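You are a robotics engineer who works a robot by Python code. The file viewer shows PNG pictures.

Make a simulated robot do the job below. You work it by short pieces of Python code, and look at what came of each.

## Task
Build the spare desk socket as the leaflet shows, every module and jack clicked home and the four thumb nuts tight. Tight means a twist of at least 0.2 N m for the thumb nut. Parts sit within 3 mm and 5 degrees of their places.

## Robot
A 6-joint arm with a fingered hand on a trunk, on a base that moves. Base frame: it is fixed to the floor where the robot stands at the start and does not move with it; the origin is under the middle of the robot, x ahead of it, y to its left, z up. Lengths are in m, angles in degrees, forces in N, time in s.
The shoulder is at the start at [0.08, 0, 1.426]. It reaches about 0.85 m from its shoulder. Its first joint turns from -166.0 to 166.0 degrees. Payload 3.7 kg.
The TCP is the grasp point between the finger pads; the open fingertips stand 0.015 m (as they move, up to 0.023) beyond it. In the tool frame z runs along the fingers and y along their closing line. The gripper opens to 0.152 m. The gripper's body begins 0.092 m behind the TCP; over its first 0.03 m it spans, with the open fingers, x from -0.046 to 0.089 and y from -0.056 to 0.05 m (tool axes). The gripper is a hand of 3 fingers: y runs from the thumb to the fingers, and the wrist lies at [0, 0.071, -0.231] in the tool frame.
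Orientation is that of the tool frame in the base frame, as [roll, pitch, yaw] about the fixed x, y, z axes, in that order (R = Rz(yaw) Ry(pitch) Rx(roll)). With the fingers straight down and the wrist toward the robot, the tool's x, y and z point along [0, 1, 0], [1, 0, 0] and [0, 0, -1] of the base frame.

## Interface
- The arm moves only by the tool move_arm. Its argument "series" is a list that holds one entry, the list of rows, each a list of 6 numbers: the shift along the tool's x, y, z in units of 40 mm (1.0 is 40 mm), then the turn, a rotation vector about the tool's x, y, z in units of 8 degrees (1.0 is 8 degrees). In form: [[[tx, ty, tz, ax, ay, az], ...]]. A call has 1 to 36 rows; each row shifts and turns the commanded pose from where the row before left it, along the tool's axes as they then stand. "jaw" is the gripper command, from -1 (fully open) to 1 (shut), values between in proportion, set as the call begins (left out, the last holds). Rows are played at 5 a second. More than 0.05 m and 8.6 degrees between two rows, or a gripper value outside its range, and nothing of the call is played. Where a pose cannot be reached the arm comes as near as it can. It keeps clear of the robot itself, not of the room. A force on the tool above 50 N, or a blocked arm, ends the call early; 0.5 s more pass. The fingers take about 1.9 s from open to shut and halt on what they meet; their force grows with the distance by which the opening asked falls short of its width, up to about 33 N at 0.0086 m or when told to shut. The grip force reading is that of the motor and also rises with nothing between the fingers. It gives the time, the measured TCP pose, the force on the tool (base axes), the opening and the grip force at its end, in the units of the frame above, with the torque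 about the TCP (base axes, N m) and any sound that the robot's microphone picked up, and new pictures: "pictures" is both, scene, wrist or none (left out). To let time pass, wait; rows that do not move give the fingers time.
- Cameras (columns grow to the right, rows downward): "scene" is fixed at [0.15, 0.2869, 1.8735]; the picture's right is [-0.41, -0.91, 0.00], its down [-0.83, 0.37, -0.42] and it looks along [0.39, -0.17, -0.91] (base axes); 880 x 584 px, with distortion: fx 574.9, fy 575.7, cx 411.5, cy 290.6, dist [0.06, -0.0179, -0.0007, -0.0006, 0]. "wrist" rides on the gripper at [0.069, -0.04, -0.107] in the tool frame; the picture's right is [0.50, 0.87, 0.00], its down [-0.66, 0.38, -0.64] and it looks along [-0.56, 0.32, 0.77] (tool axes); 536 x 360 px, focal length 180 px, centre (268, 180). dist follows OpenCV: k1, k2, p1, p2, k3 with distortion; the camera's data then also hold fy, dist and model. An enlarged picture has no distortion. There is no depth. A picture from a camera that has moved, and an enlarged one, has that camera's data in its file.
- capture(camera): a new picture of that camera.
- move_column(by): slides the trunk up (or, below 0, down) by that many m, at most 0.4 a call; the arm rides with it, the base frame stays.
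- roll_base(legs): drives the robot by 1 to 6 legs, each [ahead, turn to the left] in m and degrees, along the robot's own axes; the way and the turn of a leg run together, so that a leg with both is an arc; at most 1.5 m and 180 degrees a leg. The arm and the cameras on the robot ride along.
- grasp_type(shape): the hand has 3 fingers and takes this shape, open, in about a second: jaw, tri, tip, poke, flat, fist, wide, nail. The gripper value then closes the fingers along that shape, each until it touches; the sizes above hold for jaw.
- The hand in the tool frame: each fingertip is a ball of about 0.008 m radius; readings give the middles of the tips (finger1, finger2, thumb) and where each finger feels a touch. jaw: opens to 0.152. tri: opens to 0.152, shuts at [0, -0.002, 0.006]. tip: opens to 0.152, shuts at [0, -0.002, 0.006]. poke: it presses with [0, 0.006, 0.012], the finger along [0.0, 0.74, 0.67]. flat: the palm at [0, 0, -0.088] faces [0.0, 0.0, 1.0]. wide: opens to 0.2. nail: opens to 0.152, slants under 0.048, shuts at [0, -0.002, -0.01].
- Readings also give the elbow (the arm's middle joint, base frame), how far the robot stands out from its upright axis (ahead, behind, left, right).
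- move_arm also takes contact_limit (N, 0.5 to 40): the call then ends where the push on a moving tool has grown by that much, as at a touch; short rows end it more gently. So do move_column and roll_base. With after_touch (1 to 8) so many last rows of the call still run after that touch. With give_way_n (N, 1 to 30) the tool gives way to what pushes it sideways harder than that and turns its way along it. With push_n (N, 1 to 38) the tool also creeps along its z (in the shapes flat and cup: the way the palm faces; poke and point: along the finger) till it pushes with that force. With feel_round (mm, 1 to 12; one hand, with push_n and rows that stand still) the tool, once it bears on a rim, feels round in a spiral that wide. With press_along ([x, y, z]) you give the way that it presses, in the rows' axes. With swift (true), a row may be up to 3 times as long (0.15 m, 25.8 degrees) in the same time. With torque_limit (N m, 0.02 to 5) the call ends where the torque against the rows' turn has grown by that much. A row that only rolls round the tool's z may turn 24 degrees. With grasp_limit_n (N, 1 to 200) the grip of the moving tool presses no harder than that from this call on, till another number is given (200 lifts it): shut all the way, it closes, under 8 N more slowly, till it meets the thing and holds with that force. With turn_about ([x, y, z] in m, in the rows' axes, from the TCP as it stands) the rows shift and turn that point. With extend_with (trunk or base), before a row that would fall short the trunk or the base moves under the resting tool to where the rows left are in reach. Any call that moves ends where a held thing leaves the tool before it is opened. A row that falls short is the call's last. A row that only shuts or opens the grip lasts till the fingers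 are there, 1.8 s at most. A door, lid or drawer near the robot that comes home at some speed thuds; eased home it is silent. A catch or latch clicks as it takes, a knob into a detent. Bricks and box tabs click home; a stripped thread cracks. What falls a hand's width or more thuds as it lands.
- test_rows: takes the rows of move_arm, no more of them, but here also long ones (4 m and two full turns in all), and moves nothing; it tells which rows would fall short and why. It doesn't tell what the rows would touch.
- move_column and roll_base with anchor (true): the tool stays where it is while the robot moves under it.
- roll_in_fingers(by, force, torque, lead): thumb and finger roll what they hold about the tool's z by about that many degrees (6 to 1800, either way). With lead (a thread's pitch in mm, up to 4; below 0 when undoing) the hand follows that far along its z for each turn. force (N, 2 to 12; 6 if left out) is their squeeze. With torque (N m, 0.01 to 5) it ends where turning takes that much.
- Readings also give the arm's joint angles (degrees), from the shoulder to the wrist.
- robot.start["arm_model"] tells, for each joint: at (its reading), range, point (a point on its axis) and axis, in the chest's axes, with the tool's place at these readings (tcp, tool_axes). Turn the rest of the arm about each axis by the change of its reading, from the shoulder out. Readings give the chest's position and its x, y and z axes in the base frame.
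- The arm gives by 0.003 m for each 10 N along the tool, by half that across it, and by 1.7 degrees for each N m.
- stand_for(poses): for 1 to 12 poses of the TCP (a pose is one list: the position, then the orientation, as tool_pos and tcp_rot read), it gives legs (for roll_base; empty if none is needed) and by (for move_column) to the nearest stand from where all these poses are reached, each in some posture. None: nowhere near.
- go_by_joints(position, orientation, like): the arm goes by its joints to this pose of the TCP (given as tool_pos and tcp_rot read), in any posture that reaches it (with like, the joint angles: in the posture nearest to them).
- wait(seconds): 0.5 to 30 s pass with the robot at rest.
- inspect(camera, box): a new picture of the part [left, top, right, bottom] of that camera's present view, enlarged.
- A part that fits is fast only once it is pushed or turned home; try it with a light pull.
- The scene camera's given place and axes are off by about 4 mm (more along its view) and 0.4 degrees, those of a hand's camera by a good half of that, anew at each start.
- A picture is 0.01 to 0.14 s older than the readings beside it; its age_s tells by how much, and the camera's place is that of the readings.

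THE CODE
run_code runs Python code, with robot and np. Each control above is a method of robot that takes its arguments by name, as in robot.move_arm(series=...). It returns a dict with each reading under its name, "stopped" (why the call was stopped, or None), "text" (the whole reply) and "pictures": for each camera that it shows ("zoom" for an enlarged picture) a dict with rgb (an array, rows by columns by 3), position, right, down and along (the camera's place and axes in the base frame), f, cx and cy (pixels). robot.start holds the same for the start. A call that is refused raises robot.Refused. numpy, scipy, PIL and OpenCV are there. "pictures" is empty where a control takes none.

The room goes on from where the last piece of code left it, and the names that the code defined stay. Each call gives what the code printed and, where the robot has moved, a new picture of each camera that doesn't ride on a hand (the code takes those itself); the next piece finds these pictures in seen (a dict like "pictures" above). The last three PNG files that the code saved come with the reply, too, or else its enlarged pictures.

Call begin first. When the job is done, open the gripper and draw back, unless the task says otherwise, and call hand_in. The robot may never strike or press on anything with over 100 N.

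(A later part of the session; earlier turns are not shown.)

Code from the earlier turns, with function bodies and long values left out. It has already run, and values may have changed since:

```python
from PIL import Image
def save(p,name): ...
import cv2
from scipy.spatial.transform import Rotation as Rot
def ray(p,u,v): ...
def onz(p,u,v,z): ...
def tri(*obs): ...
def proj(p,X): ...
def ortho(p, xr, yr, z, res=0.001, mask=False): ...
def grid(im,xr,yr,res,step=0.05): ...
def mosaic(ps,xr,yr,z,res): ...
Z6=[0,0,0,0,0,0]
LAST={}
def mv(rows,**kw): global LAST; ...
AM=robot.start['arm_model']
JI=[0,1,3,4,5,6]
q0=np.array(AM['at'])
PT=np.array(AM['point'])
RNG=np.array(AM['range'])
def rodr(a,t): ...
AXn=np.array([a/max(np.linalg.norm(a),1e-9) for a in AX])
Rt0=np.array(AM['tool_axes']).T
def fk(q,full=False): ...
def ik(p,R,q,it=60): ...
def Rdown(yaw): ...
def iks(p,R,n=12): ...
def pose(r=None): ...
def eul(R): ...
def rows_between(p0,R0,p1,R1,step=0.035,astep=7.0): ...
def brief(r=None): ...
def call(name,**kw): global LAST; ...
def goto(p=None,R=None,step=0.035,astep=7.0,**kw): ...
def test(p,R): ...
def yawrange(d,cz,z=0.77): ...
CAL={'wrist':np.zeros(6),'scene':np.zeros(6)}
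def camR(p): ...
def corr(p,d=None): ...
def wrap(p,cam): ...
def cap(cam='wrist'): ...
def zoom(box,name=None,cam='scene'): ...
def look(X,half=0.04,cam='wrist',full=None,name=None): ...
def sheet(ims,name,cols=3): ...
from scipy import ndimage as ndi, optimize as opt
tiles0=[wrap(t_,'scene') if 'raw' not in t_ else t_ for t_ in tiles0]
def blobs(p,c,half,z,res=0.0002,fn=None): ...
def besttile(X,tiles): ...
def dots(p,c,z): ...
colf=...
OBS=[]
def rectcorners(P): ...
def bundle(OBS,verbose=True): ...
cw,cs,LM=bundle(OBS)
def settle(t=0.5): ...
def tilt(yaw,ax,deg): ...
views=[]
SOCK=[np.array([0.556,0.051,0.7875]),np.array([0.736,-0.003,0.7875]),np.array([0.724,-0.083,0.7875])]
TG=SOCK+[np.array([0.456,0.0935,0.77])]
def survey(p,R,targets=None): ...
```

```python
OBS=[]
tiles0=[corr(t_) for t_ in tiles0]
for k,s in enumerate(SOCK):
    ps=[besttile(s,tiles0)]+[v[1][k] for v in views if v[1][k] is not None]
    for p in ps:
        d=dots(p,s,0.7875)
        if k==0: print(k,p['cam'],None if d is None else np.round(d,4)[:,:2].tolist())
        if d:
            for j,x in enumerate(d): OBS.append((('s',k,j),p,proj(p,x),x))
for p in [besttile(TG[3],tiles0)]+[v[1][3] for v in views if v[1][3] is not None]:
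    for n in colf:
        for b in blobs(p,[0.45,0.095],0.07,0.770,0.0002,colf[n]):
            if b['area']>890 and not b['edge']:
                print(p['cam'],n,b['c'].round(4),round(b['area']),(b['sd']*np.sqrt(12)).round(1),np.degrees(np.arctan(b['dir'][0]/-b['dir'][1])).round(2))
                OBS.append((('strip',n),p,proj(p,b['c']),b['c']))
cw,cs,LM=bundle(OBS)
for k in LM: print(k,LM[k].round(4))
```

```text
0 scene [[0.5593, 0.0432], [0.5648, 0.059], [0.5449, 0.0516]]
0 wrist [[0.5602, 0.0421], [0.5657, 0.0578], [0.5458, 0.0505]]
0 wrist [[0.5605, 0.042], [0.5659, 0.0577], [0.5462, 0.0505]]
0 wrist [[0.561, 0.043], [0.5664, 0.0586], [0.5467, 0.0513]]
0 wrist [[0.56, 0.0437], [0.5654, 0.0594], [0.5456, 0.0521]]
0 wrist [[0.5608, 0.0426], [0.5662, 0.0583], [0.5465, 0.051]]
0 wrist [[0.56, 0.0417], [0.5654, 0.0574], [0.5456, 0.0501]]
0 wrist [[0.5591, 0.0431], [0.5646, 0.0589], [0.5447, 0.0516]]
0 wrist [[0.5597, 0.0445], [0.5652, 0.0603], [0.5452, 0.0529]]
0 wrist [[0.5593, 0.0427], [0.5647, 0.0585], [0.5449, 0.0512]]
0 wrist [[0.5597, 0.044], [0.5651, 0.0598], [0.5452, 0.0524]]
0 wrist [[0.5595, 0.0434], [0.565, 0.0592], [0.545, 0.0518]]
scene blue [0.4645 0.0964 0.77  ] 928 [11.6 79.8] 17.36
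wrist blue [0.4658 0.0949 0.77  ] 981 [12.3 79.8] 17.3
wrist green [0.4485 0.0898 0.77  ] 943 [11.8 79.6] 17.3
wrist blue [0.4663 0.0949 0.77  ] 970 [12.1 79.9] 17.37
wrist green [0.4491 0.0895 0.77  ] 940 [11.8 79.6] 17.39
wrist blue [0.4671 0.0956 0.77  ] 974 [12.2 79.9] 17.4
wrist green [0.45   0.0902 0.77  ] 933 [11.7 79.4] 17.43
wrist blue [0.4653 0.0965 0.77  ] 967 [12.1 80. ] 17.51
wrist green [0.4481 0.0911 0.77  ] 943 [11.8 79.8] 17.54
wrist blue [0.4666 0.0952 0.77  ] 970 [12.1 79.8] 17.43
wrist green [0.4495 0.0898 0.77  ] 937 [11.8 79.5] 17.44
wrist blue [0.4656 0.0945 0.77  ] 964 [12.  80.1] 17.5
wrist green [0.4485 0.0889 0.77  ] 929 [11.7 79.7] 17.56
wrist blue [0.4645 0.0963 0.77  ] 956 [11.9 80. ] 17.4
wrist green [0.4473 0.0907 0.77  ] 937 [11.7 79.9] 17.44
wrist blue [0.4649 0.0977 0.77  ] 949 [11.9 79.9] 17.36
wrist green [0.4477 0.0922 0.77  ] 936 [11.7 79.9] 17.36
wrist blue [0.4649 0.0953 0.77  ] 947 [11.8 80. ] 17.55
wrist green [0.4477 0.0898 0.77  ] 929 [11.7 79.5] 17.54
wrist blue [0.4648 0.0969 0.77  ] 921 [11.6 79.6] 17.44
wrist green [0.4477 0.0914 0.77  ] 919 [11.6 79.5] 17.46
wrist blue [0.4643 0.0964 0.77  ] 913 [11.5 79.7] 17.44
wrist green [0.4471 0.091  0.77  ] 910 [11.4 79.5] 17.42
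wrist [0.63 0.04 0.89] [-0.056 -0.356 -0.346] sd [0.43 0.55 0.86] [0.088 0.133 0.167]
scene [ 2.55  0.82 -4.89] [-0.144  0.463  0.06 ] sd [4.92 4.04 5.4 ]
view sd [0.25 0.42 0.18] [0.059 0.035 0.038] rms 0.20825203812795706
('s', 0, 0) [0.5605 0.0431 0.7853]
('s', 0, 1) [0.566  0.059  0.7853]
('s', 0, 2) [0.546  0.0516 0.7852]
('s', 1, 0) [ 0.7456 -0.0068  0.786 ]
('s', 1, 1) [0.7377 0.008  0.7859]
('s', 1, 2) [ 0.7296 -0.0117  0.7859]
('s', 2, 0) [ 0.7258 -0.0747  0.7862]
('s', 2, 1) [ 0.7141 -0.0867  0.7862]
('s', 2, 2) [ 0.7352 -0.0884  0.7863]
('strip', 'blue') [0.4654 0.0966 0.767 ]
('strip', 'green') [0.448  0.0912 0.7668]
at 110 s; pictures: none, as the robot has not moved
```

```python
CAL['wrist']=cw;CAL['scene']=cs
tiles0=[corr(t_) for t_ in tiles0]
views=[(corr(f),[None if z is None else corr(z) for z in zs_]) for f,zs_ in views]
s40,c40=np.sin(np.radians(40)),np.cos(np.radians(40));c30=np.sqrt(3)/2
Rm=np.array([[0.5,c30,0],[-c30*c40,0.5*c40,-s40],[-c30*s40,0.5*s40,c40]]).T
tm=np.array([0.08*c30,-0.04,-0.107])
def toolof(p):
    R=camR(p['raw'])@Rm.T;return p['raw']['position']-R@tm,R
D=[]
for f,_ in views:
    a,Ra=f['tool'];b,Rb=toolof(f);D.append(np.r_[Rb.T@(a-b)*1e3,np.degrees(Rot.from_matrix(Rb.T@Ra).as_rotvec())])
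print(np.mean(D,0).round(2),np.std(D,0).round(2))
HA=17.43;HO=np.array([0.448,0.0912])
def UV(a=None):
    a=np.radians(HA if a is None else a);return np.array([np.sin(a),-np.cos(a),0]),np.array([np.cos(a),np.sin(a),0])
EU,EV=UV();EZ=np.array([0,0,1.])
def W(u,v,z): return np.r_[HO,0]+EU*u+EV*v+EZ*z
def H(X): X=np.asarray(X,float);d=X-np.r_[HO,0];return np.stack([d@EU,d@EV,d@EZ],-1)
def orth(ps,ur,vr,z,res=0.0002,step=0.01,ticks=True):
    if isinstance(ps,dict): ps=[ps]
    us=np.arange(ur[0],ur[1],res);vs=np.arange(vr[1],vr[0],-res)
    V,U=np.meshgrid(vs,us,indexing='ij')
    P=np.r_[HO,0]+U[...,None]*EU+V[...,None]*EV+z*EZ
    best=None
    for p in ps:
        if p is None: continue
        uv=proj(p,P).astype(np.float32);im=cv2.remap(p['rgb'],uv[...,0],uv[...,1],cv2.INTER_CUBIC)
        h,w_=p['rgb'].shape[:2];m=np.minimum(np.minimum(uv[...,0],w_-1-uv[...,0]),np.minimum(uv[...,1],h-1-uv[...,1]))
        if best is None: best=m;out=im
        else: k=m>best;out[k]=im[k];best=np.maximum(best,m)
    out=np.ascontiguousarray(out)
    if ticks:
        U_=np.arange(np.ceil(ur[0]/step-1e-6)*step,ur[1],step);V_=np.arange(np.ceil(vr[0]/step-1e-6)*step,vr[1],step)
        for u in U_:
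            c=int(round((u-ur[0])/res));cv2.putText(out,'%d'%round(u*1e3),(c-12,12),0,0.38,(255,255,0),1)
            for v in V_: cv2.drawMarker(out,(c,int(round((vr[1]-v)/res))),(255,255,0),cv2.MARKER_CROSS,5,1)
        for v in V_: cv2.putText(out,'%d'%round(v*1e3),(2,int(round((vr[1]-v)/res))+4),0,0.38,(255,255,0),1)
    return out
CMD=None
def tp():
    return toolof(cap())
def sync():
    global CMD
    CMD=tp();return CMD
def goto(p=None,R=None,step=0.035,astep=7.0,tail=0,**kw):
    global CMD
    p0,R0=CMD
    p=p0 if p is None else np.array(p,float); R=R0 if R is None else R
    if np.isscalar(R): R=Rdown(R)
    rows=rows_between(p0,R0,p,R,step,astep)+[Z6]*tail
    while rows:
        r=mv(rows[:36],**kw); rows=rows[36:]
        if r['stopped']: print('STOPPED',r['stopped']); settle(); sync(); return r
    CMD=(p,R)
    return r
def st(tag=''):
    p,R=tp();r=LAST;e=eul(R)
    print(tag,'H',(H(p)*1e3).round(1),'cmd-meas',((H(CMD[0])-H(p))*1e3).round(1),'rot',e.round(2),'F',r.get('mean force',r['ft_force']),'open',r['opening'],'grip',r['grip_force'],'q',r['joint angles'])
    return p,R
def jgo(p,R):
    global CMD
    if np.isscalar(R): R=Rdown(R)
    r=call('go_by_joints',position=[float(x) for x in p],orientation=[float(x) for x in eul(R)]);CMD=(np.array(p,float),R);return r
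sync()
im=orth(tiles0,(-0.62,0.55),(-0.14,0.36),0.775,0.0007,0.05);Image.fromarray(im).save('a.png')
f=cap();zs_=[look(W(u,-0.05,0.775),0.045,full=f) for u in (0.19,0.1,0.0,-0.06)]
Image.fromarray(orth(zs_,(-0.1,0.24),(-0.1,0.02),0.775,0.00022)).save('b.png')
print(H(f['position']))
```

```text
[ 0.05  0.1  -0.69  0.03  0.06  0.02] [0.75 0.69 0.97 0.11 0.08 0.06]
[ 0.04597283 -0.07116187  0.95553971]
at 110 s; pictures: a.png, b.png
```

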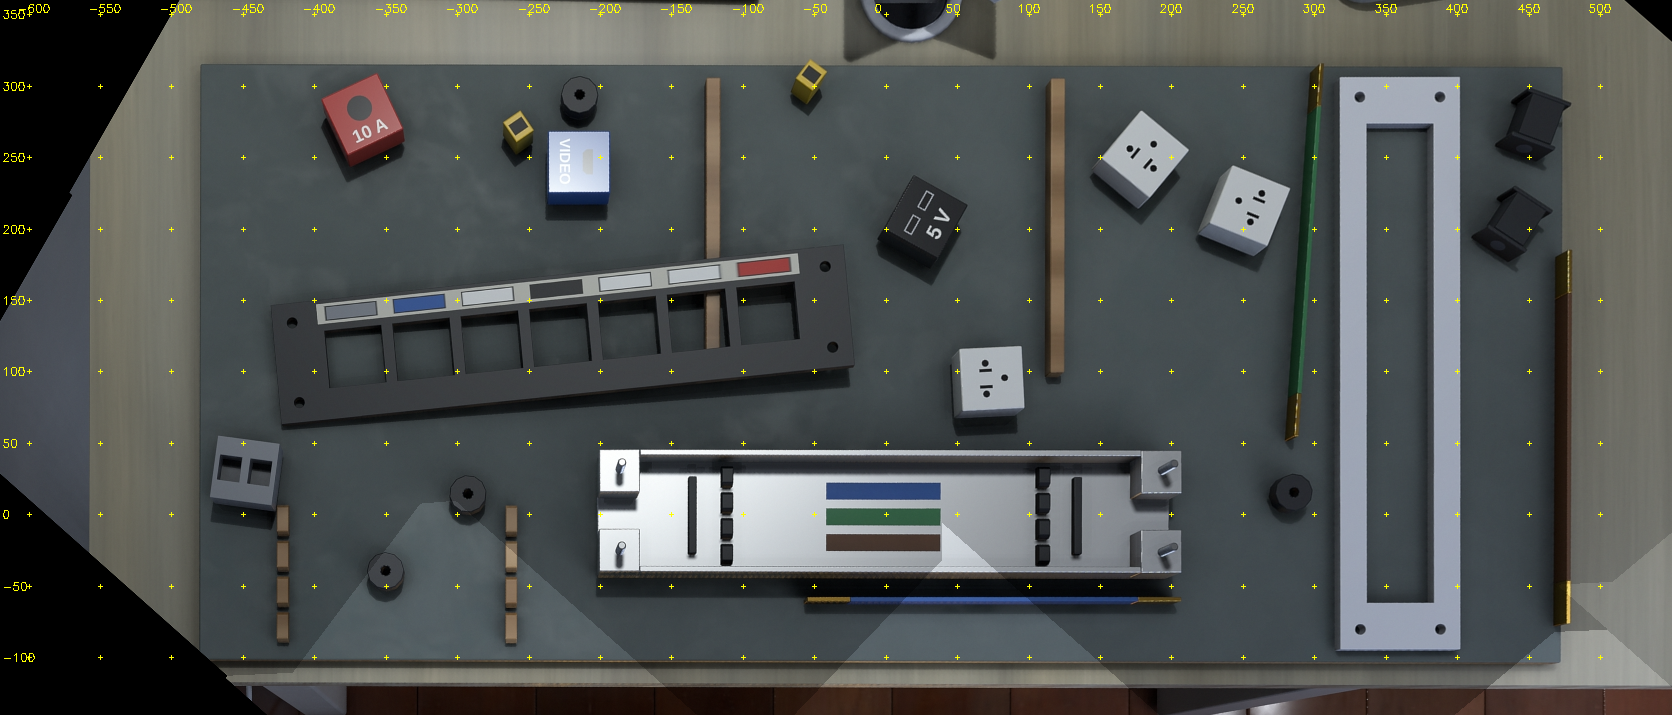

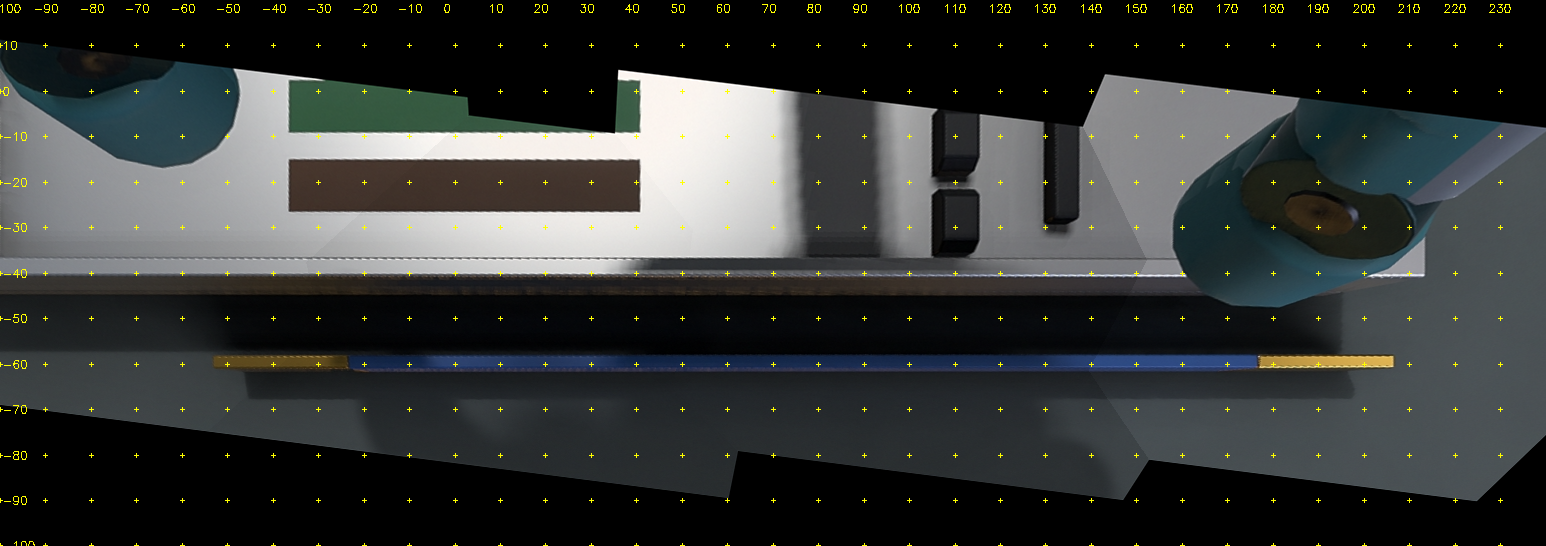

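```python
goto(W(0.0,0.0,0.93),-150)
call('grasp_type',shape='tip'); mv([Z6]*3,jaw=0.85); settle(); st(); print(LAST['fingertips'])
a=cap(); a2=zoom([178,40,358,160],None,'wrist')
call('grasp_type',shape='nail'); mv([Z6]*3,jaw=0.85); settle(); st(); print(LAST['fingertips'])
b=cap(); b2=zoom([178,60,358,180],None,'wrist')
sheet([a,a2,b,b2],'a.png',2)
```

```text
H [ 1.100e+00 -4.000e-01  9.307e+02] cmd-meas [-1.1  0.4 -0.7] rot [-1.7992e+02  4.0000e-02 -1.5003e+02] F [0.15, -0.11, -0.52] open 0.0127 grip 0.0 q [-24.7, 12.6, 0.0, 98.8, -41.1, -102.9, -108.0]
[[0.012, 0.0061, 0.0057], [-0.0113, 0.0066, 0.006], [0.0007, -0.0137, 0.0059]]
 H [ 1.100e+00 -4.000e-01  9.307e+02] cmd-meas [-1.1  0.4 -0.7] rot [-1.7992e+02  4.0000e-02 -1.5003e+02] F [0.07, -0.29, -0.01] open 0.0113 grip 0.1 q [-24.7, 12.6, 0.0, 98.8, -41.1, -102.9, -108.0]
[[0.0128, 0.0062, -0.0098], [-0.0116, 0.0072, -0.0103], [0.0, -0.0138, -0.01]]
at 121 s; pictures: scene, a.png
```

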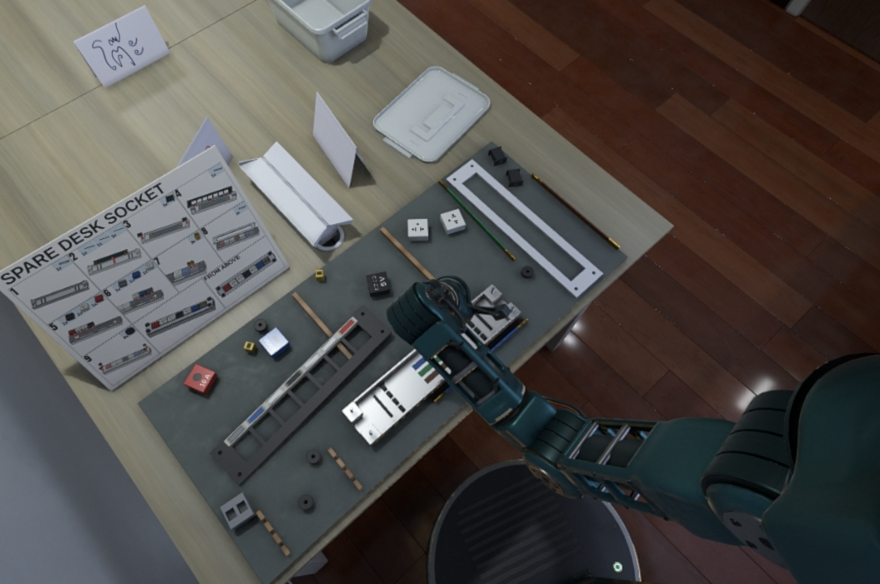

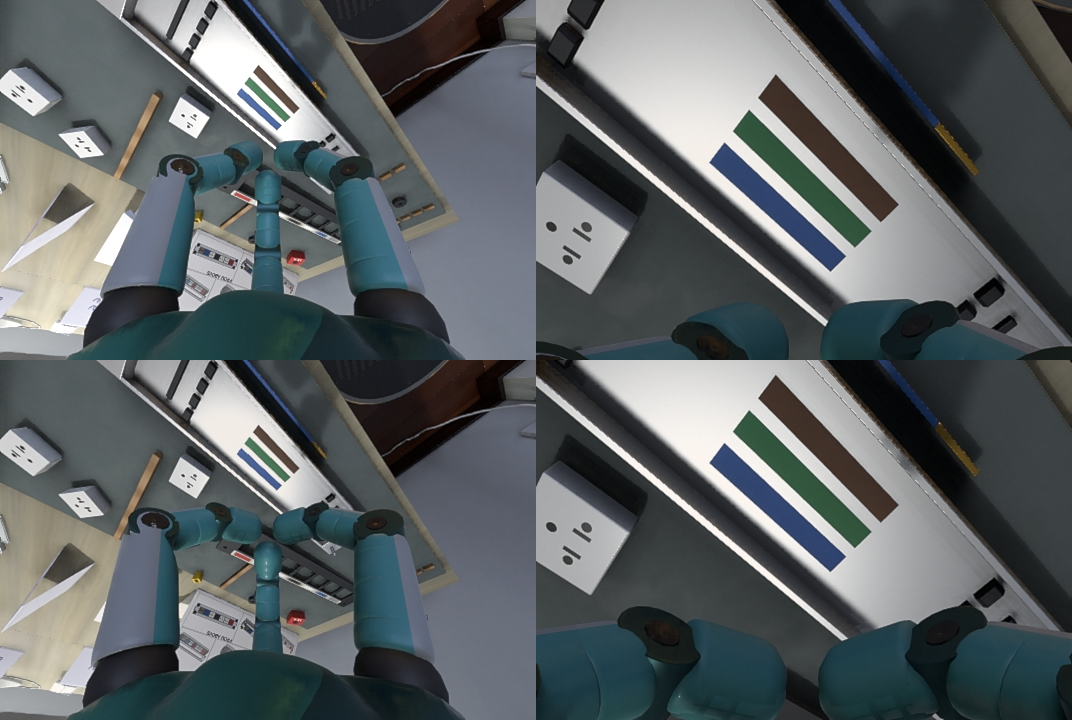

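```python
np.set_printoptions(suppress=True,linewidth=200)
def profile(xoff=0.0):
    f=cap();p,R=toolof(f)
    z=zoom([250,60,536,300],None,'wrist')
    res=0.00025
    ys=np.arange(0.01,-0.10,-res);zs=np.arange(-0.07,0.025,res)
    Zz,Y=np.meshgrid(zs,ys,indexing='ij')
    P=p+Y[...,None]*R[:,1]+Zz[...,None]*R[:,2]+xoff*R[:,0]
    uv=proj(z,P).astype(np.float32);im=np.ascontiguousarray(cv2.remap(z['rgb'],uv[...,0],uv[...,1],cv2.INTER_CUBIC))
    for y in np.arange(0,-0.1,-0.01):
        for zz in np.arange(-0.06,0.025,0.01): cv2.drawMarker(im,(int(round((0.01-y)/res)),int(round((zz+0.07)/res))),(255,255,0) if abs(y)>1e-4 and abs(zz)>1e-4 else (255,0,0),cv2.MARKER_CROSS,6,1)
    t=LAST['fingertips'][2];cv2.circle(im,(int((0.01-t[1])/res),int((t[2]+0.07)/res)),int(0.008/res),(255,0,255),1)
    return im
ims=[profile(0.006)]
call('grasp_type',shape='tip')
for j in (0,0.4,0.7,0.85,0.95):
    mv([Z6]*3,jaw=j); settle(1.0); print(j,LAST['opening'],LAST['fingertips']); ims.append(profile(0.006))
sheet(ims,'a.png',3)
```

```text
0 0.0749 [[0.0397, 0.0229, 0.0052], [-0.0395, 0.0231, 0.006], [0.0, -0.0465, 0.0065]]
0.4 0.0457 [[0.0264, 0.015, 0.0067], [-0.027, 0.0155, 0.0054], [0.0007, -0.0305, 0.0061]]
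0.7 0.0231 [[0.0164, 0.0098, 0.0058], [-0.0172, 0.0102, 0.007], [0.0002, -0.0187, 0.0069]]
0.85 0.0115 [[0.0118, 0.0067, 0.0057], [-0.0124, 0.0069, 0.006], [0.0002, -0.0145, 0.0059]]
0.95 0.0044 [[0.0097, 0.0048, 0.0058], [-0.009, 0.0051, 0.0056], [-0.0003, -0.0093, 0.0057]]
at 135 s; pictures: scene, a.png
```

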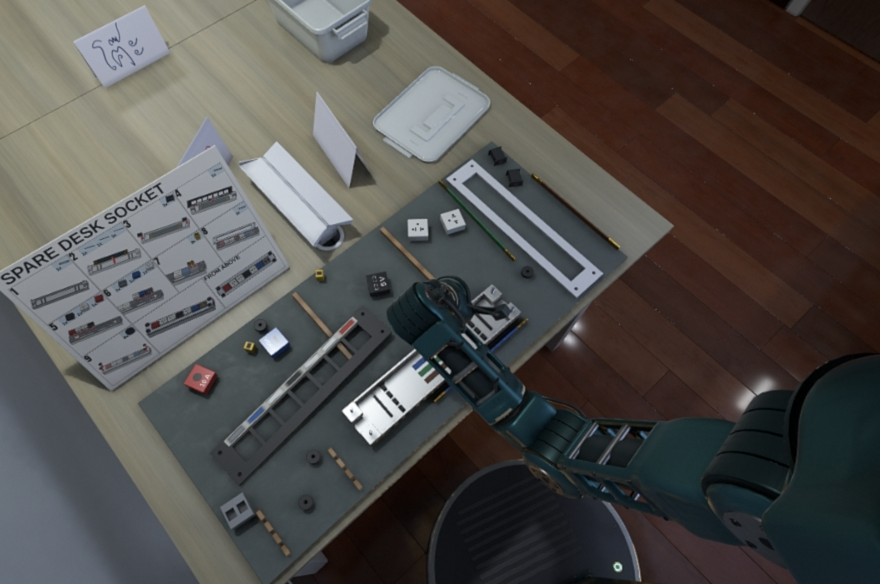

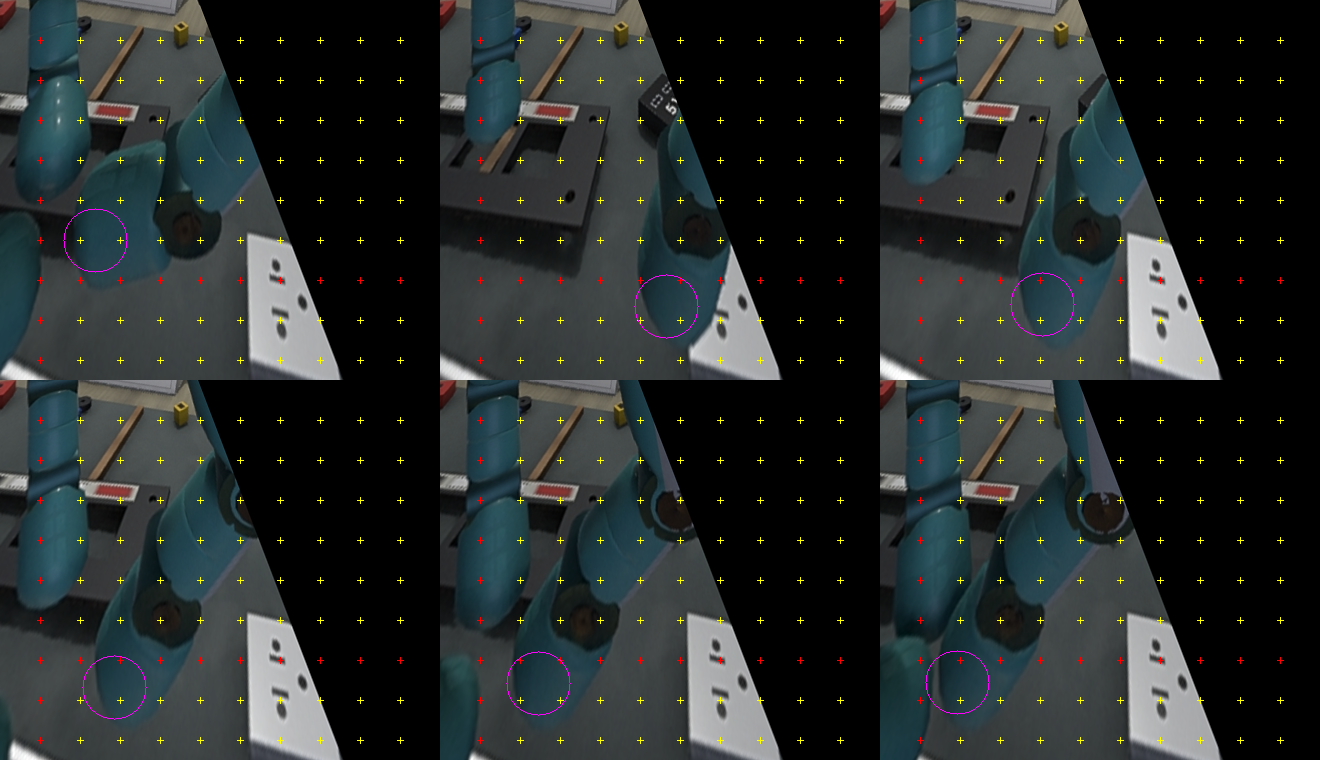

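```python
mv([Z6],jaw=-1)
goto(W(0.17,-0.05,0.85),-185); settle(); st()
f=cap(); A1=look(W(0.185,-0.04,0.778),0.03,full=f); A2=look(W(0.185,0.03,0.778),0.03,full=f);A3=look(W(0.12,-0.01,0.77),0.03,full=f)
goto(W(0.12,-0.06,0.85),-125); settle(); st()
f=cap(); B1=look(W(0.185,-0.04,0.778),0.03,full=f); B2=look(W(0.185,0.03,0.778),0.03,full=f);B3=look(W(0.12,-0.01,0.77),0.03,full=f)
sheet([A1,A2,A3,B1,B2,B3],'a.png',3)
```

```text
H [168.4 -50.  851. ] cmd-meas [ 1.6 -0.  -1. ] rot [179.75   0.47 174.89] F [0.15, 0.16, -0.08] open 0.1494 grip 0.0 q [2.2, 13.1, 0.0, 80.7, -39.9, -94.5, -89.8]
 H [119.6 -58.5 850.5] cmd-meas [ 0.4 -1.5 -0.5] rot [ 179.93    0.39 -125.09] F [-0.24, -0.34, -0.18] open 0.1494 grip 0.1 q [-0.1, -1.9, 0.0, 99.3, -23.9, -64.9, -140.7]
at 142 s; pictures: scene, a.png
```

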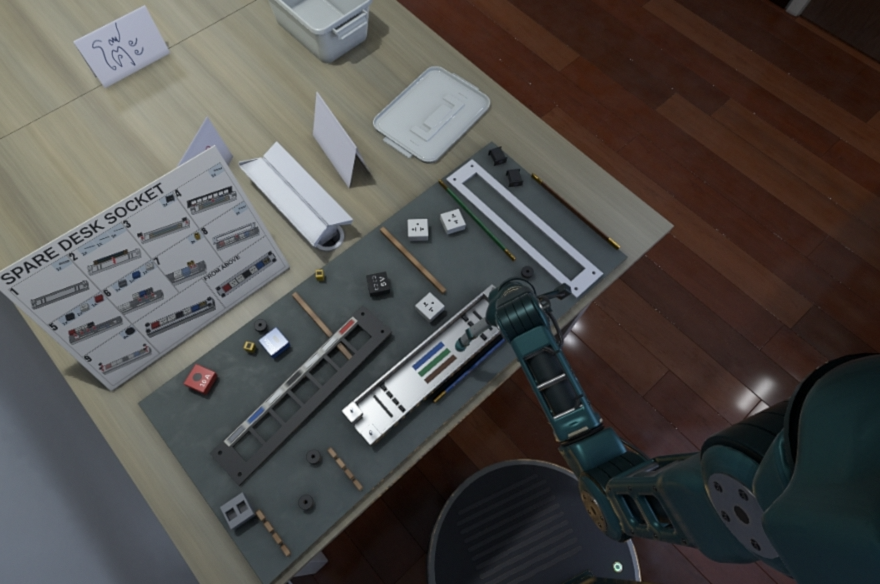

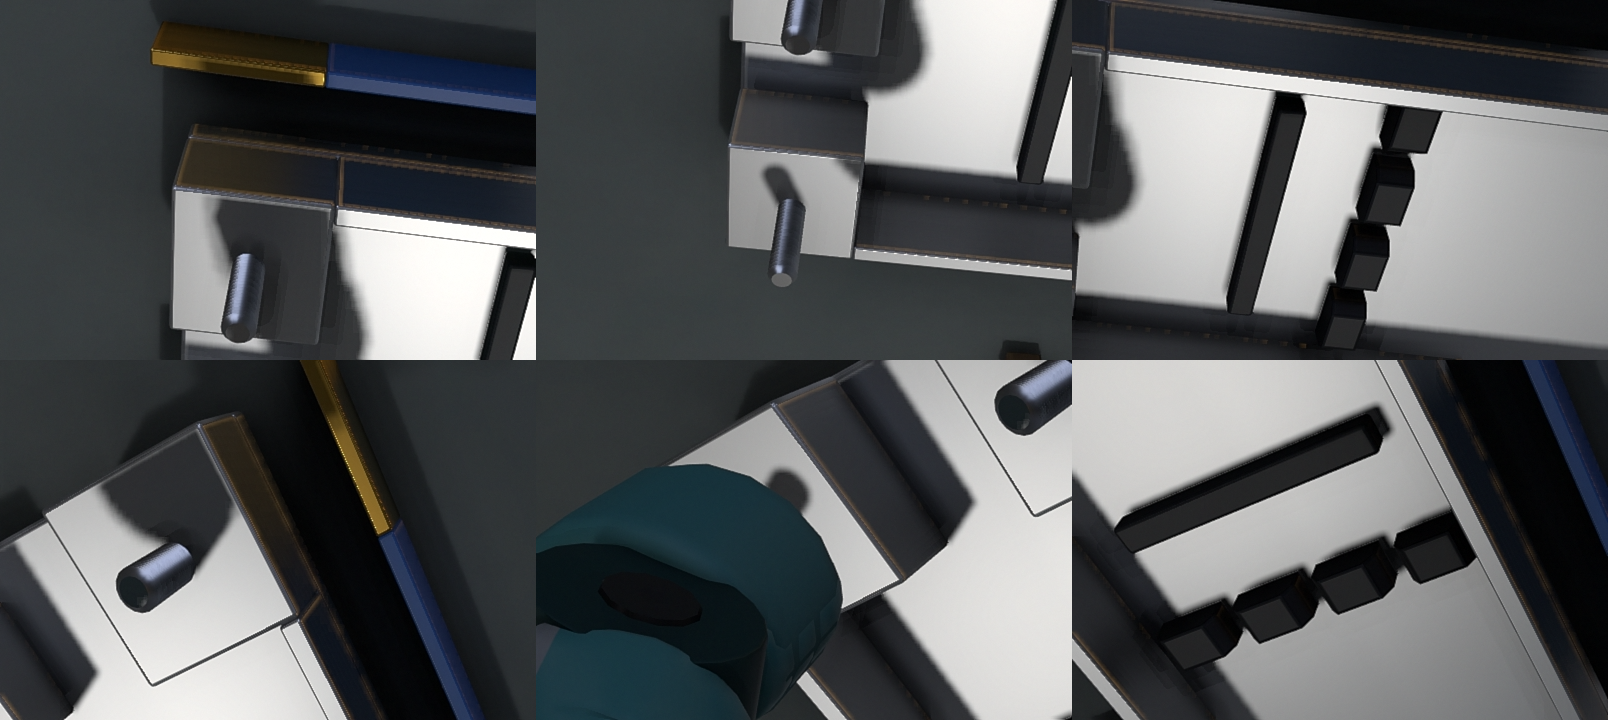

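```python
def T2(n,*obs):
    X,e=tri(*obs);print(n,(H(X)*1e3).round(1),e);return X
T2('post top outer',(A1,174,188),(B1,199,65))
T2('post bottom outer',(A1,194,125),(B1,238,53))
T2('post top wall',(A1,333,209),(B1,297,256))
T2('post top inner',(A1,319,344),(B1,152,325))
T2('post top end inner',(A1,172,327),(B1,45,153))
T2('stud top',(A1,237,333),(B1,133,234))
T2('bar top',(A1,327,79),(B1,384,171))
T2('bar bottom',(A1,331,44),(B1,402,161))
T2('tooth2',(A3,310,206),(B3,277,230))
T2('tooth3',(A3,288,271),(B3,201,260))
T2('tooth4',(A3,269,332),(B3,126,290))
T2('stop',(A3,167,314),(B3,52,181))
print(H(onz(A2,245,280,0.808)))
def gam(im,g=0.55): return (255*(im/255.)**g).astype(np.uint8)
sheet([gam(cv2.resize(x['rgb'],None,fx=1.5,fy=1.5,interpolation=cv2.INTER_CUBIC)) for x in (A3,B3)],'a.png',2)
```

```text
post top outer [201.2 -40.4 785.5] [0.0007, 0.0007]
post bottom outer [201.4 -39.4 757.2] [0.0008, 0.0008]
post top wall [173.6 -40.8 786.7] [0.0008, 0.0008]
post top inner [173.3 -10.2 783.5] [0.0011, 0.0011]
post top end inner [201.2 -11.3 785.2] [0.0008, 0.0008]
stud top [187.5 -25.8 805.7] [0.0006, 0.0006]
bar top [177.2 -56.7 769.4] [0.001, 0.001]
bar bottom [176.8 -58.5 757.6] [0.0006, 0.0006]
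tooth2 [111.4  -7.6 774.7] [0.0002, 0.0002]
tooth3 [111.6   9.3 775.6] [0.0002, 0.0002]
tooth4 [111.2  27.1 775.8] [0.0003, 0.0003]
stop [134.4  29.7 769.9] [0.0008, 0.0008]
[0.18678575 0.02977892 0.808     ]
at 142 s; pictures: a.png
```

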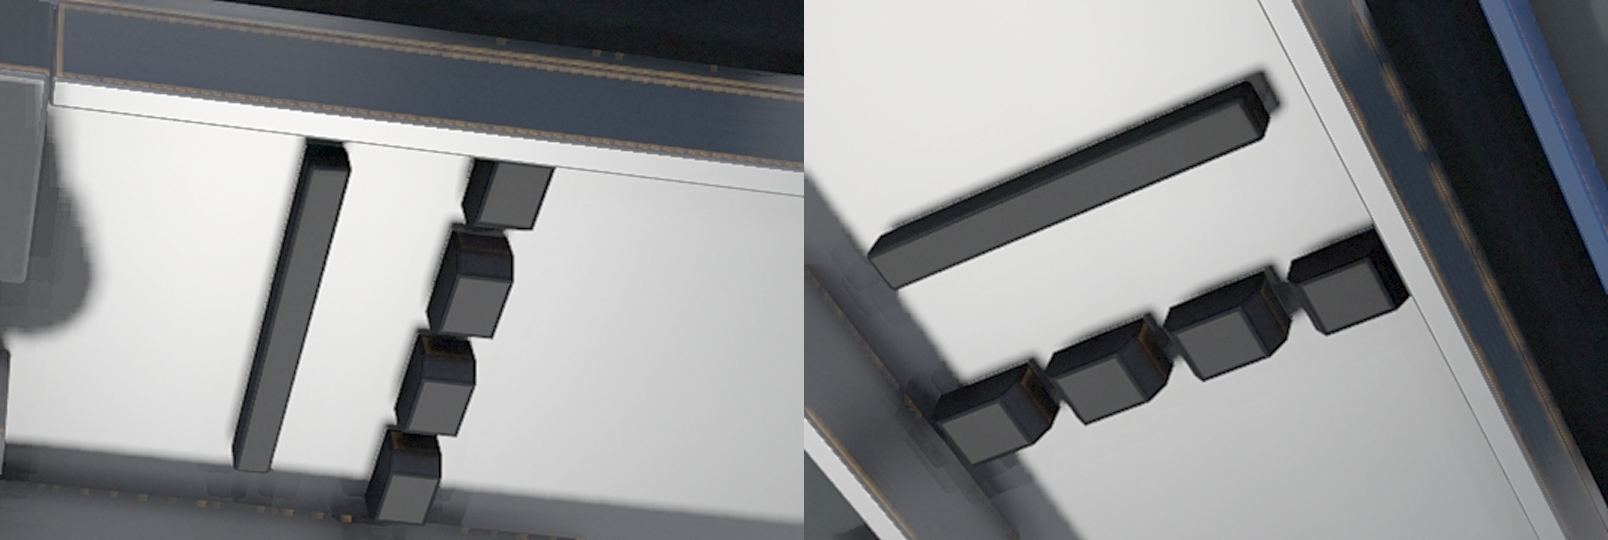

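```python
def down(z,lim=2.0,step=0.002,**kw):
    global CMD
    p0,R0=CMD;p=p0.copy();p[2]=z
    rows=rows_between(p0,R0,p,R0,step)[:36]
    r=mv(rows,contact_limit=lim,**kw)
    if r['stopped']:
        print('stop:',r['stopped']);settle();sync()
    else: CMD=(p0+(p-p0)*len(rows)/len(rows_between(p0,R0,p,R0,step)),R0)
    return r
def up(dz,**kw):
    return goto(CMD[0]+[0,0,dz],**kw)
goto(W(0.20,0.11,0.85),-125,jaw=0.9)
goto(W(0.20,0.11,0.79),-125)
r=down(0.765); print(r['text']); st('mat'); print(LAST['fingertips'])
up(0.08)
goto(W(0.0,0.0,0.85)); goto(W(0,0,0.795))
r=down(0.77); st('floor'); print(LAST['fingertips'],LAST.get('touch'))
up(0.08)
```

```text
clock: 146.4
tool_pos: [0.6088, -0.062, 0.8098]
tcp_rot: [179.8, 0.8, -124.7]
ft_force: [-0.4, -0.3, 0.3]
ft_torque: [0.03, 0.0, 0.01]
opening: 0.0068
grip_force: 0.0
shape: tip
fingertips: [[0.0104, 0.0063, 0.0058], [-0.01, 0.0055, 0.0056], [-0.0006, -0.0124, 0.0057]]
joint angles: [3.0, 44.9, 0.0, 13.1, -42.4, -29.1, -115.6]
elbow: [0.3464, -0.0125, 1.2105]
out of reach, approached as far as the arm can: row 2 (row 2: the arm is stretched; short by 0.004 m and 0.0 degrees)
joints allow a turn about the tool's z of: [0.0, -10.0]
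trunk travel left (down, up): [-0.786, 0.054]
robot x, y, heading: [-0.004, -0.0004, 0.0]
stands out: [0.662, 0.268, 0.304, 0.304]
chest position: [-0.0003, 0.0004, 1.4263]
chest axes: [[1.0, 0.0, 0.0], [0.0, 1.0, 0.0], [0.0, 0.0, 1.0]]
mat H [194.6 106.9 809.7] cmd-meas [  5.4   3.1 -44.7] rot [ 179.78    0.86 -124.7 ] F [-0.4, -0.3, 0.3] open 0.0068 grip 0.0 q [3.0, 44.9, 0.0, 13.1, -42.4, -29.1, -115.6]
[[0.0104, 0.0063, 0.0058], [-0.01, 0.0055, 0.0056], [-0.0006, -0.0124, 0.0057]]
floor H [ -4.5  -2.3 818.5] cmd-meas [  4.5   2.3 -48.5] rot [ 179.63    0.7  -124.76] F [0.4, 0.5, 0.5] open 0.0068 grip 0.1 q [-23.4, 6.1, 0.0, 82.4, -35.2, -68.7, -114.4]
[[0.0104, 0.0063, 0.0058], [-0.01, 0.0055, 0.0056], [-0.0006, -0.0124, 0.0057]] None
at 155 s; pictures: scene
```

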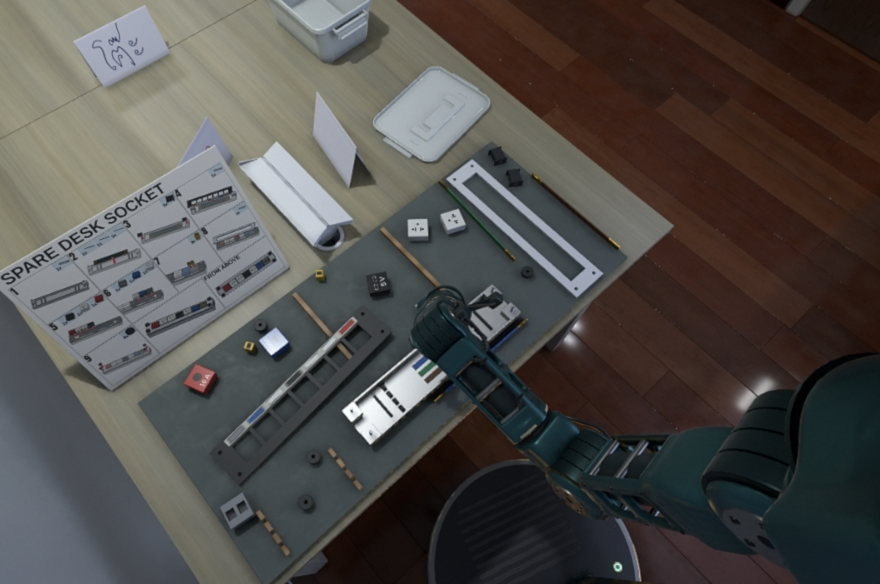

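```python
print(r.keys())
class Short(Exception): pass
def mv(rows,**kw):
    global LAST
    r=robot.move_arm(series=[[list(map(float,x)) for x in rows]],**kw); LAST=r
    ex=[l for l in r['text'].split('\n') if not l.startswith(('clock','tool_pos','tcp_rot','ft_','mean force','opening','grip_force','shape','fingertips','joint','elbow','trunk travel','robot x','stands out','chest'))]
    if ex: print('   >>',' | '.join(ex))
    if 'out of reach' in r['text']:
        settle(); sync(); raise Short()
    return r
def col(by,**kw):
    global CMD
    r=call('move_column',by=by,**kw)
    if r['stopped']: print('STOPPED',r['stopped'])
    settle(); sync(); print('chest',LAST['chest position']); return r
sync()
goto(W(0,0,0.97),-125)
col(-0.09); st()
goto(W(0.20,0.11,0.85),-125)
goto(W(0.20,0.11,0.79),-125)
r=down(0.765); st('mat'); print(LAST['fingertips'])
up(0.08)
goto(W(0.0,0.0,0.85)); goto(W(0,0,0.795))
r=down(0.77); st('floor'); print(LAST['fingertips'],LAST.get('touch'))
up(0.08)
```

```text
dict_keys(['stopped', 'text', 'clock', 'tool_pos', 'tcp_rot', 'ft_force', 'ft_torque', 'opening', 'grip_force', 'shape', 'fingertips', 'joint angles', 'elbow', "joints allow a turn about the tool's z of", 'trunk travel left (down, up)', 'robot x, y, heading', 'stands out', 'chest position', 'chest axes', 'pictures'])
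chest [0.0, 0.001, 1.3348]
 H [ -2.2  -0.5 879.3] cmd-meas [0. 0. 0.] rot [ 179.97   -0.23 -125.26] F [-0.22, -0.02, 0.07] open 0.0068 grip 0.0 q [-23.5, 10.3, 0.0, 110.7, -33.6, -96.4, -132.7]
   >> stopped in row 9: the force on the tool changed by as much as was asked; the commanded pose now lies on the row's line, as far along as the tool got
stop: stopped in row 9: the force on the tool changed by as much as was asked; the commanded pose now lies on the row's line, as far along as the tool got
mat H [199.1 111.1 775.3] cmd-meas [0. 0. 0.] rot [-179.95   -0.19 -124.76] F [-0.21, -0.02, 0.57] open 0.0068 grip 0.0 q [2.9, 34.2, 0.0, 49.0, -26.2, -50.8, -137.5]
[[0.0104, 0.0063, 0.0058], [-0.01, 0.0055, 0.0056], [-0.0006, -0.0124, 0.0057]]
   >> touch: [[0.0098, 0.004, 0.0159], -, -] | stopped in row 9: the force on the tool changed by as much as was asked; the commanded pose now lies on the row's line, as far along as the tool got
stop: stopped in row 9: the force on the tool changed by as much as was asked; the commanded pose now lies on the row's line, as far along as the tool got
floor H [  2.3  -1.8 782.1] cmd-meas [0. 0. 0.] rot [ 179.79    0.08 -124.69] F [-0.39, -0.06, 0.86] open 0.007 grip 0.1 q [-22.9, 6.4, 0.0, 94.5, -33.5, -78.8, -122.3]
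[[0.0104, 0.0063, 0.0058], [-0.01, 0.0055, 0.0056], [-0.0006, -0.0124, 0.0057]] [[0.0103, 0.0029, 0.0157], None, None]
at 171 s; pictures: scene
```

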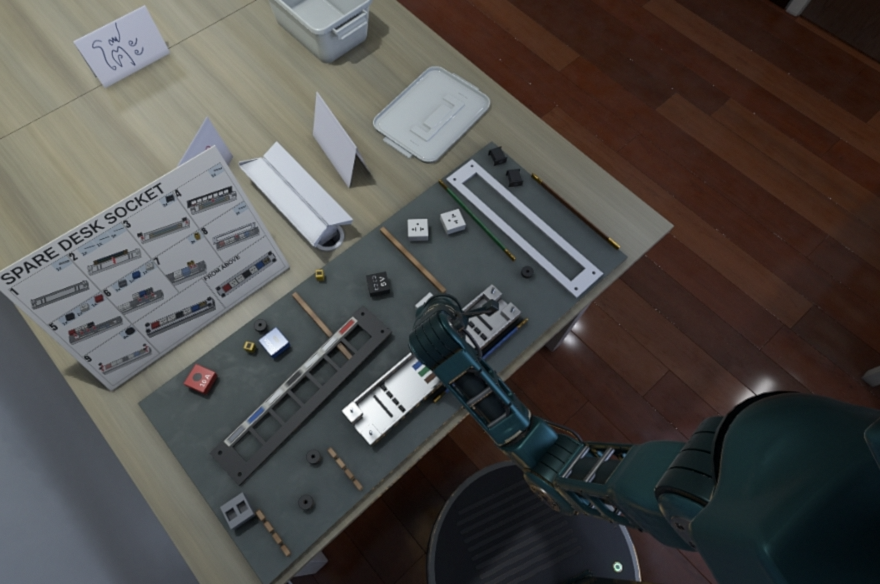

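```python
def Rh(psi): return Rdown(psi+HA-90)
def rot(ax,deg): return Rot.from_rotvec(np.radians(deg)*np.array(ax,float)).as_matrix()
goto(W(0.0,-0.16,0.95),Rh(-70),jaw=-1); settle(); st()
f=cap(); save(f,'a.png')
s=cap('scene')
print('leg R foot',H(onz(s,553,348,0)),'leg L foot',H(onz(s,325,562,0)),'robot',H([0,0,0]))
a=zoom([500,280,650,380]);b=zoom([240,484,390,584]);sheet([gam(a['rgb']),gam(b['rgb'])],'b.png',2)
Image.fromarray(gam(orth(f,(-1.0,1.0),(-0.9,0.3),0.0,0.002,0.1))).save('c.png')
```

```text
>> out of reach, approached as far as the arm can: row 5 (row 5: joint 5 at its end (1 is at the shoulder); short by 0.024 m and 2.0 degrees)
Traceback (most recent call last):
  File "code29", line 4, in <module>
    goto(W(0.0,-0.16,0.95),Rh(-70),jaw=-1); settle(); st()
    ~~~~^^^^^^^^^^^^^^^^^^^^^^^^^^^^^^^^^^
  File "code22", line 53, in goto
    r=mv(rows[:36],**kw); rows=rows[36:]
  File "code28", line 10, in mv
    settle(); sync(); raise Short()
                      ^^^^^^^^^^^^^
Short
at 173 s; pictures: scene
```

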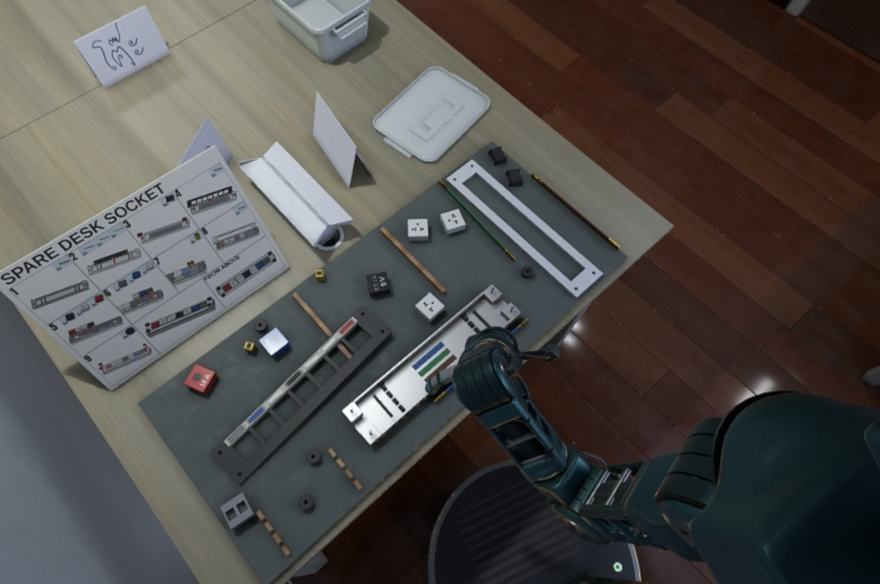

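```python
SH=np.array([0.08,0.0002,0.0001]);WR=PT[5];EL=PT[3]
wt=Rt0.T@(WR-np.array(AM['tcp']))
h0=np.array([np.cos(np.radians(-q0[0])),np.sin(np.radians(-q0[0])),0])
L1=np.linalg.norm(EL-SH);L2=np.linalg.norm(WR-EL)
a10=np.arctan2((EL-SH)[2],(EL-SH)@h0);a20=np.arctan2((WR-EL)[2],(WR-EL)@h0)
def sang(a,b,ax):
    a=a-ax*(a@ax);b=b-ax*(b@ax);return np.arctan2(np.cross(a,b)@ax,a@b)
def wrapd(a): return (a+180)%360-180
def aik(p,R):
    # p,R in chest axes; returns q (wrist j6<0 branch) and smallest margin in degrees
    w_=p+R@wt-SH;d=np.linalg.norm(w_)
    if d>L1+L2-1e-4: return None,-(d-L1-L2)*1000-1
    q=np.zeros(7);q[0]=-np.degrees(np.arctan2(w_[1],w_[0]))
    el=np.arctan2(w_[2],np.hypot(w_[0],w_[1]))
    a1=el-np.arccos(np.clip((L1*L1+d*d-L2*L2)/(2*L1*d),-1,1));a2=el+np.arccos(np.clip((L2*L2+d*d-L1*L1)/(2*L2*d),-1,1))
    q[1]=q0[1]+np.degrees(a1-a10);q[3]=q0[3]+np.degrees((a2-a1)-(a20-a10))
    R3=rodr(AXn[0],np.radians(q[0]-q0[0]))@rodr(AXn[1],np.radians(q[1]-q0[1]))@rodr(AXn[3],np.radians(q[3]-q0[3]))
    M=R3.T@R@Rt0.T;t7=M@AXn[6]
    q[5]=-np.degrees(np.arccos(np.clip(t7@AXn[4],-1,1)))
    R6=rodr(AXn[5],np.radians(q[5]-q0[5]))
    d5=sang(R6@AXn[6],t7,AXn[4]);q[4]=wrapd(q0[4]+np.degrees(d5))
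    N=(rodr(AXn[4],d5)@R6).T@M
    q[6]=wrapd(q0[6]+np.degrees(sang(AXn[5],N@AXn[5],AXn[6])))
    m=np.minimum(q-RNG[:,0],RNG[:,1]-q);m[3]=min(q[3]-12,147-q[3]);m[5]=min(m[5],-q[5]-8)
    return q,m[JI].min()
def stand():
    x,y,h=LAST['robot x, y, heading'];return (LAST['chest position'][0],LAST['chest position'][1],h,LAST['chest position'][2])
def wik(p,R,s=None):
    x,y,h,cz=s or stand();Rb=rot(EZ,h)
    return aik(Rb.T@(np.array(p)-[x,y,cz]),Rb.T@R)
print(wik(*CMD),LAST['joint angles'])
def psis(p,s=None,marg=3):
    ok=[a for a in range(-180,180,2) if wik(p,Rh(a),s)[1]>marg];out=[]
    for a in ok:
        if out and out[-1][1]==a-2: out[-1][1]=a
        else: out.append([a,a])
    return out
_goto=goto
def goto(p=None,R=None,**kw):
    p0,R0=CMD
    p=p0 if p is None else np.array(p,float); R=R0 if R is None else R
    if np.linalg.norm(p-p0)>0.01 or np.degrees(Rot.from_matrix(R0.T@R).magnitude())>2:
        rows=rows_between(p0,R0,p,R,0.03,8)
        t=robot.test_rows(series=[[list(map(float,x)) for x in rows]])['text']
        if 'would fall short' in t: print(t); raise Short()
    return _goto(p,R,**kw)
goto(W(0.0,-0.14,0.88),Rh(-60)); settle(); st()
f=cap(); save(f,'a.png')
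s=cap('scene')
print('leg R foot',H(onz(s,553,348,0)),'leg L foot',H(onz(s,325,562,0)),'robot',H([0,0,0]))
Image.fromarray(gam(orth(f,(-1.0,1.0),(-0.9,0.3),0.0,0.002,0.1))).save('c.png')
```

```text
(array([ -27.56201149,   -0.35305436,    0.        ,  135.44369127,  -43.41743844, -114.99024364, -131.29775238]), np.float64(0.009756358579636526)) [-27.8, -0.4, 0.0, 135.7, -43.7, -115.1, -131.3]
 H [   1.3 -141.7  880.3] cmd-meas [-1.3  1.7 -0.3] rot [-179.85    0.29 -132.67] F [-0.01, -0.06, -0.09] open 0.1508 grip 0.0 q [-28.2, -11.3, 0.0, 135.4, -38.9, -104.5, -125.9]
leg R foot [ 0.53039672 -0.07341164  0.        ] leg L foot [-0.45841181 -0.07437266  0.        ] robot [-0.04718167 -0.45474755  0.        ]
at 174 s; pictures: scene, a.png, c.png
```

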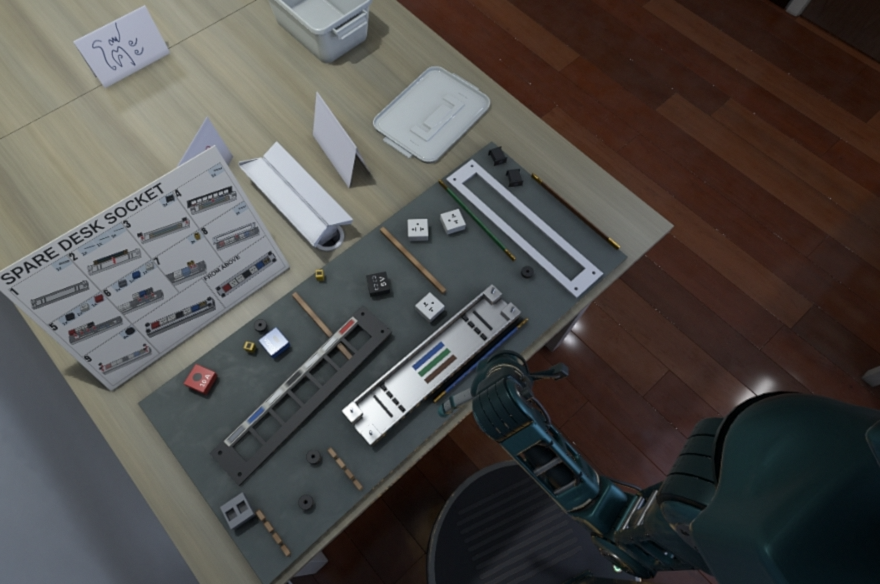

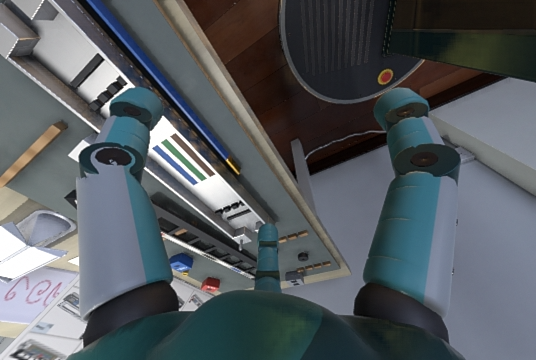

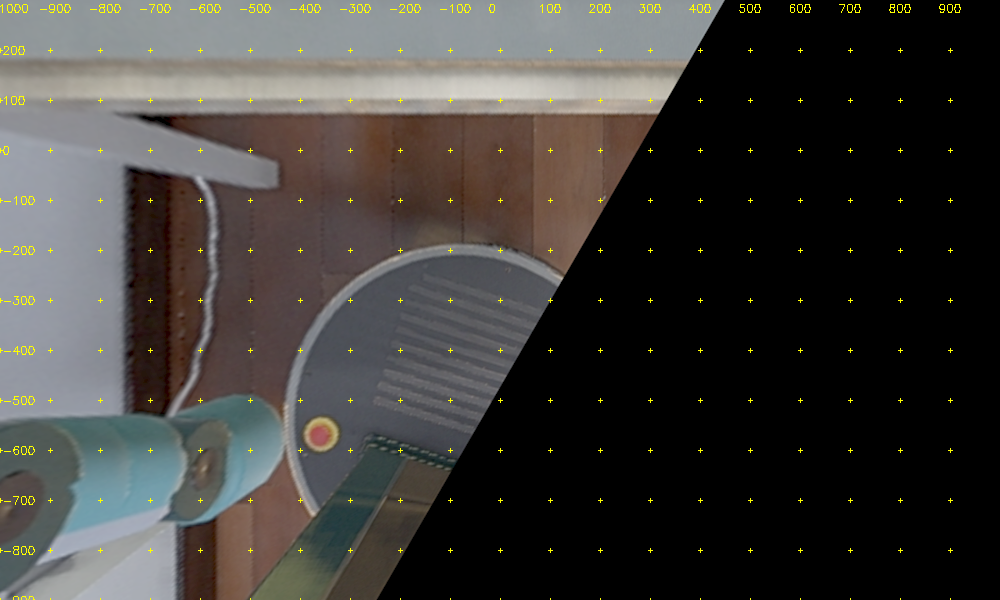

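```python
Rp=rot(EV,-20)@Rh(-35)
f2=np.array([-0.0727,0.042,0.006])
for u in (-0.075,-0.01):
    print(wik(W(u,-0.0595,0.772)-Rp@f2,Rp))
goto(W(-0.075,-0.0595,0.83)-Rp@f2,Rp)
goto(W(-0.075,-0.0595,0.795)-Rp@f2,Rp,step=0.015); settle(); p,R=st()
print(LAST['fingertips'],H(p+R@f2)*1e3)
f=cap(); z=look(W(-0.055,-0.0595,0.775),0.03,full=f)
sheet([f,gam(z['rgb'],0.7)],'a.png',2)
Image.fromarray(gam(orth(z,(-0.10,0.0),(-0.09,-0.03),0.772,0.00012),0.7)).save('b.png')
print(H(f['position']))
```

```text
(array([ -37.38051953,   -4.50932064,    0.        ,  105.98828514,  -49.62443597,  -80.59719258, -132.27725094]), np.float64(34.402807420272964))
(array([ -23.61213403,   -6.9815392 ,    0.        ,  108.46703127,  -44.50496004,  -70.70089934, -141.75648622]), np.float64(30.24351378419749))
 H [  1.8 -69.6 828.4] cmd-meas [-0.3  2.8  0.8] rot [-168.31  -16.1  -109.02] F [0.04, -0.15, -0.03] open 0.1508 grip 0.1 q [-37.5, -4.8, 0.0, 111.1, -49.0, -83.7, -135.9]
[[0.073, 0.042, 0.0064], [-0.0733, 0.0419, 0.005], [-0.0002, -0.0833, 0.0058]] [-74.87609218 -62.555343   794.44238671]
[ 0.04017237 -0.07703521  0.95526112]
at 177 s; pictures: scene, a.png, b.png
```

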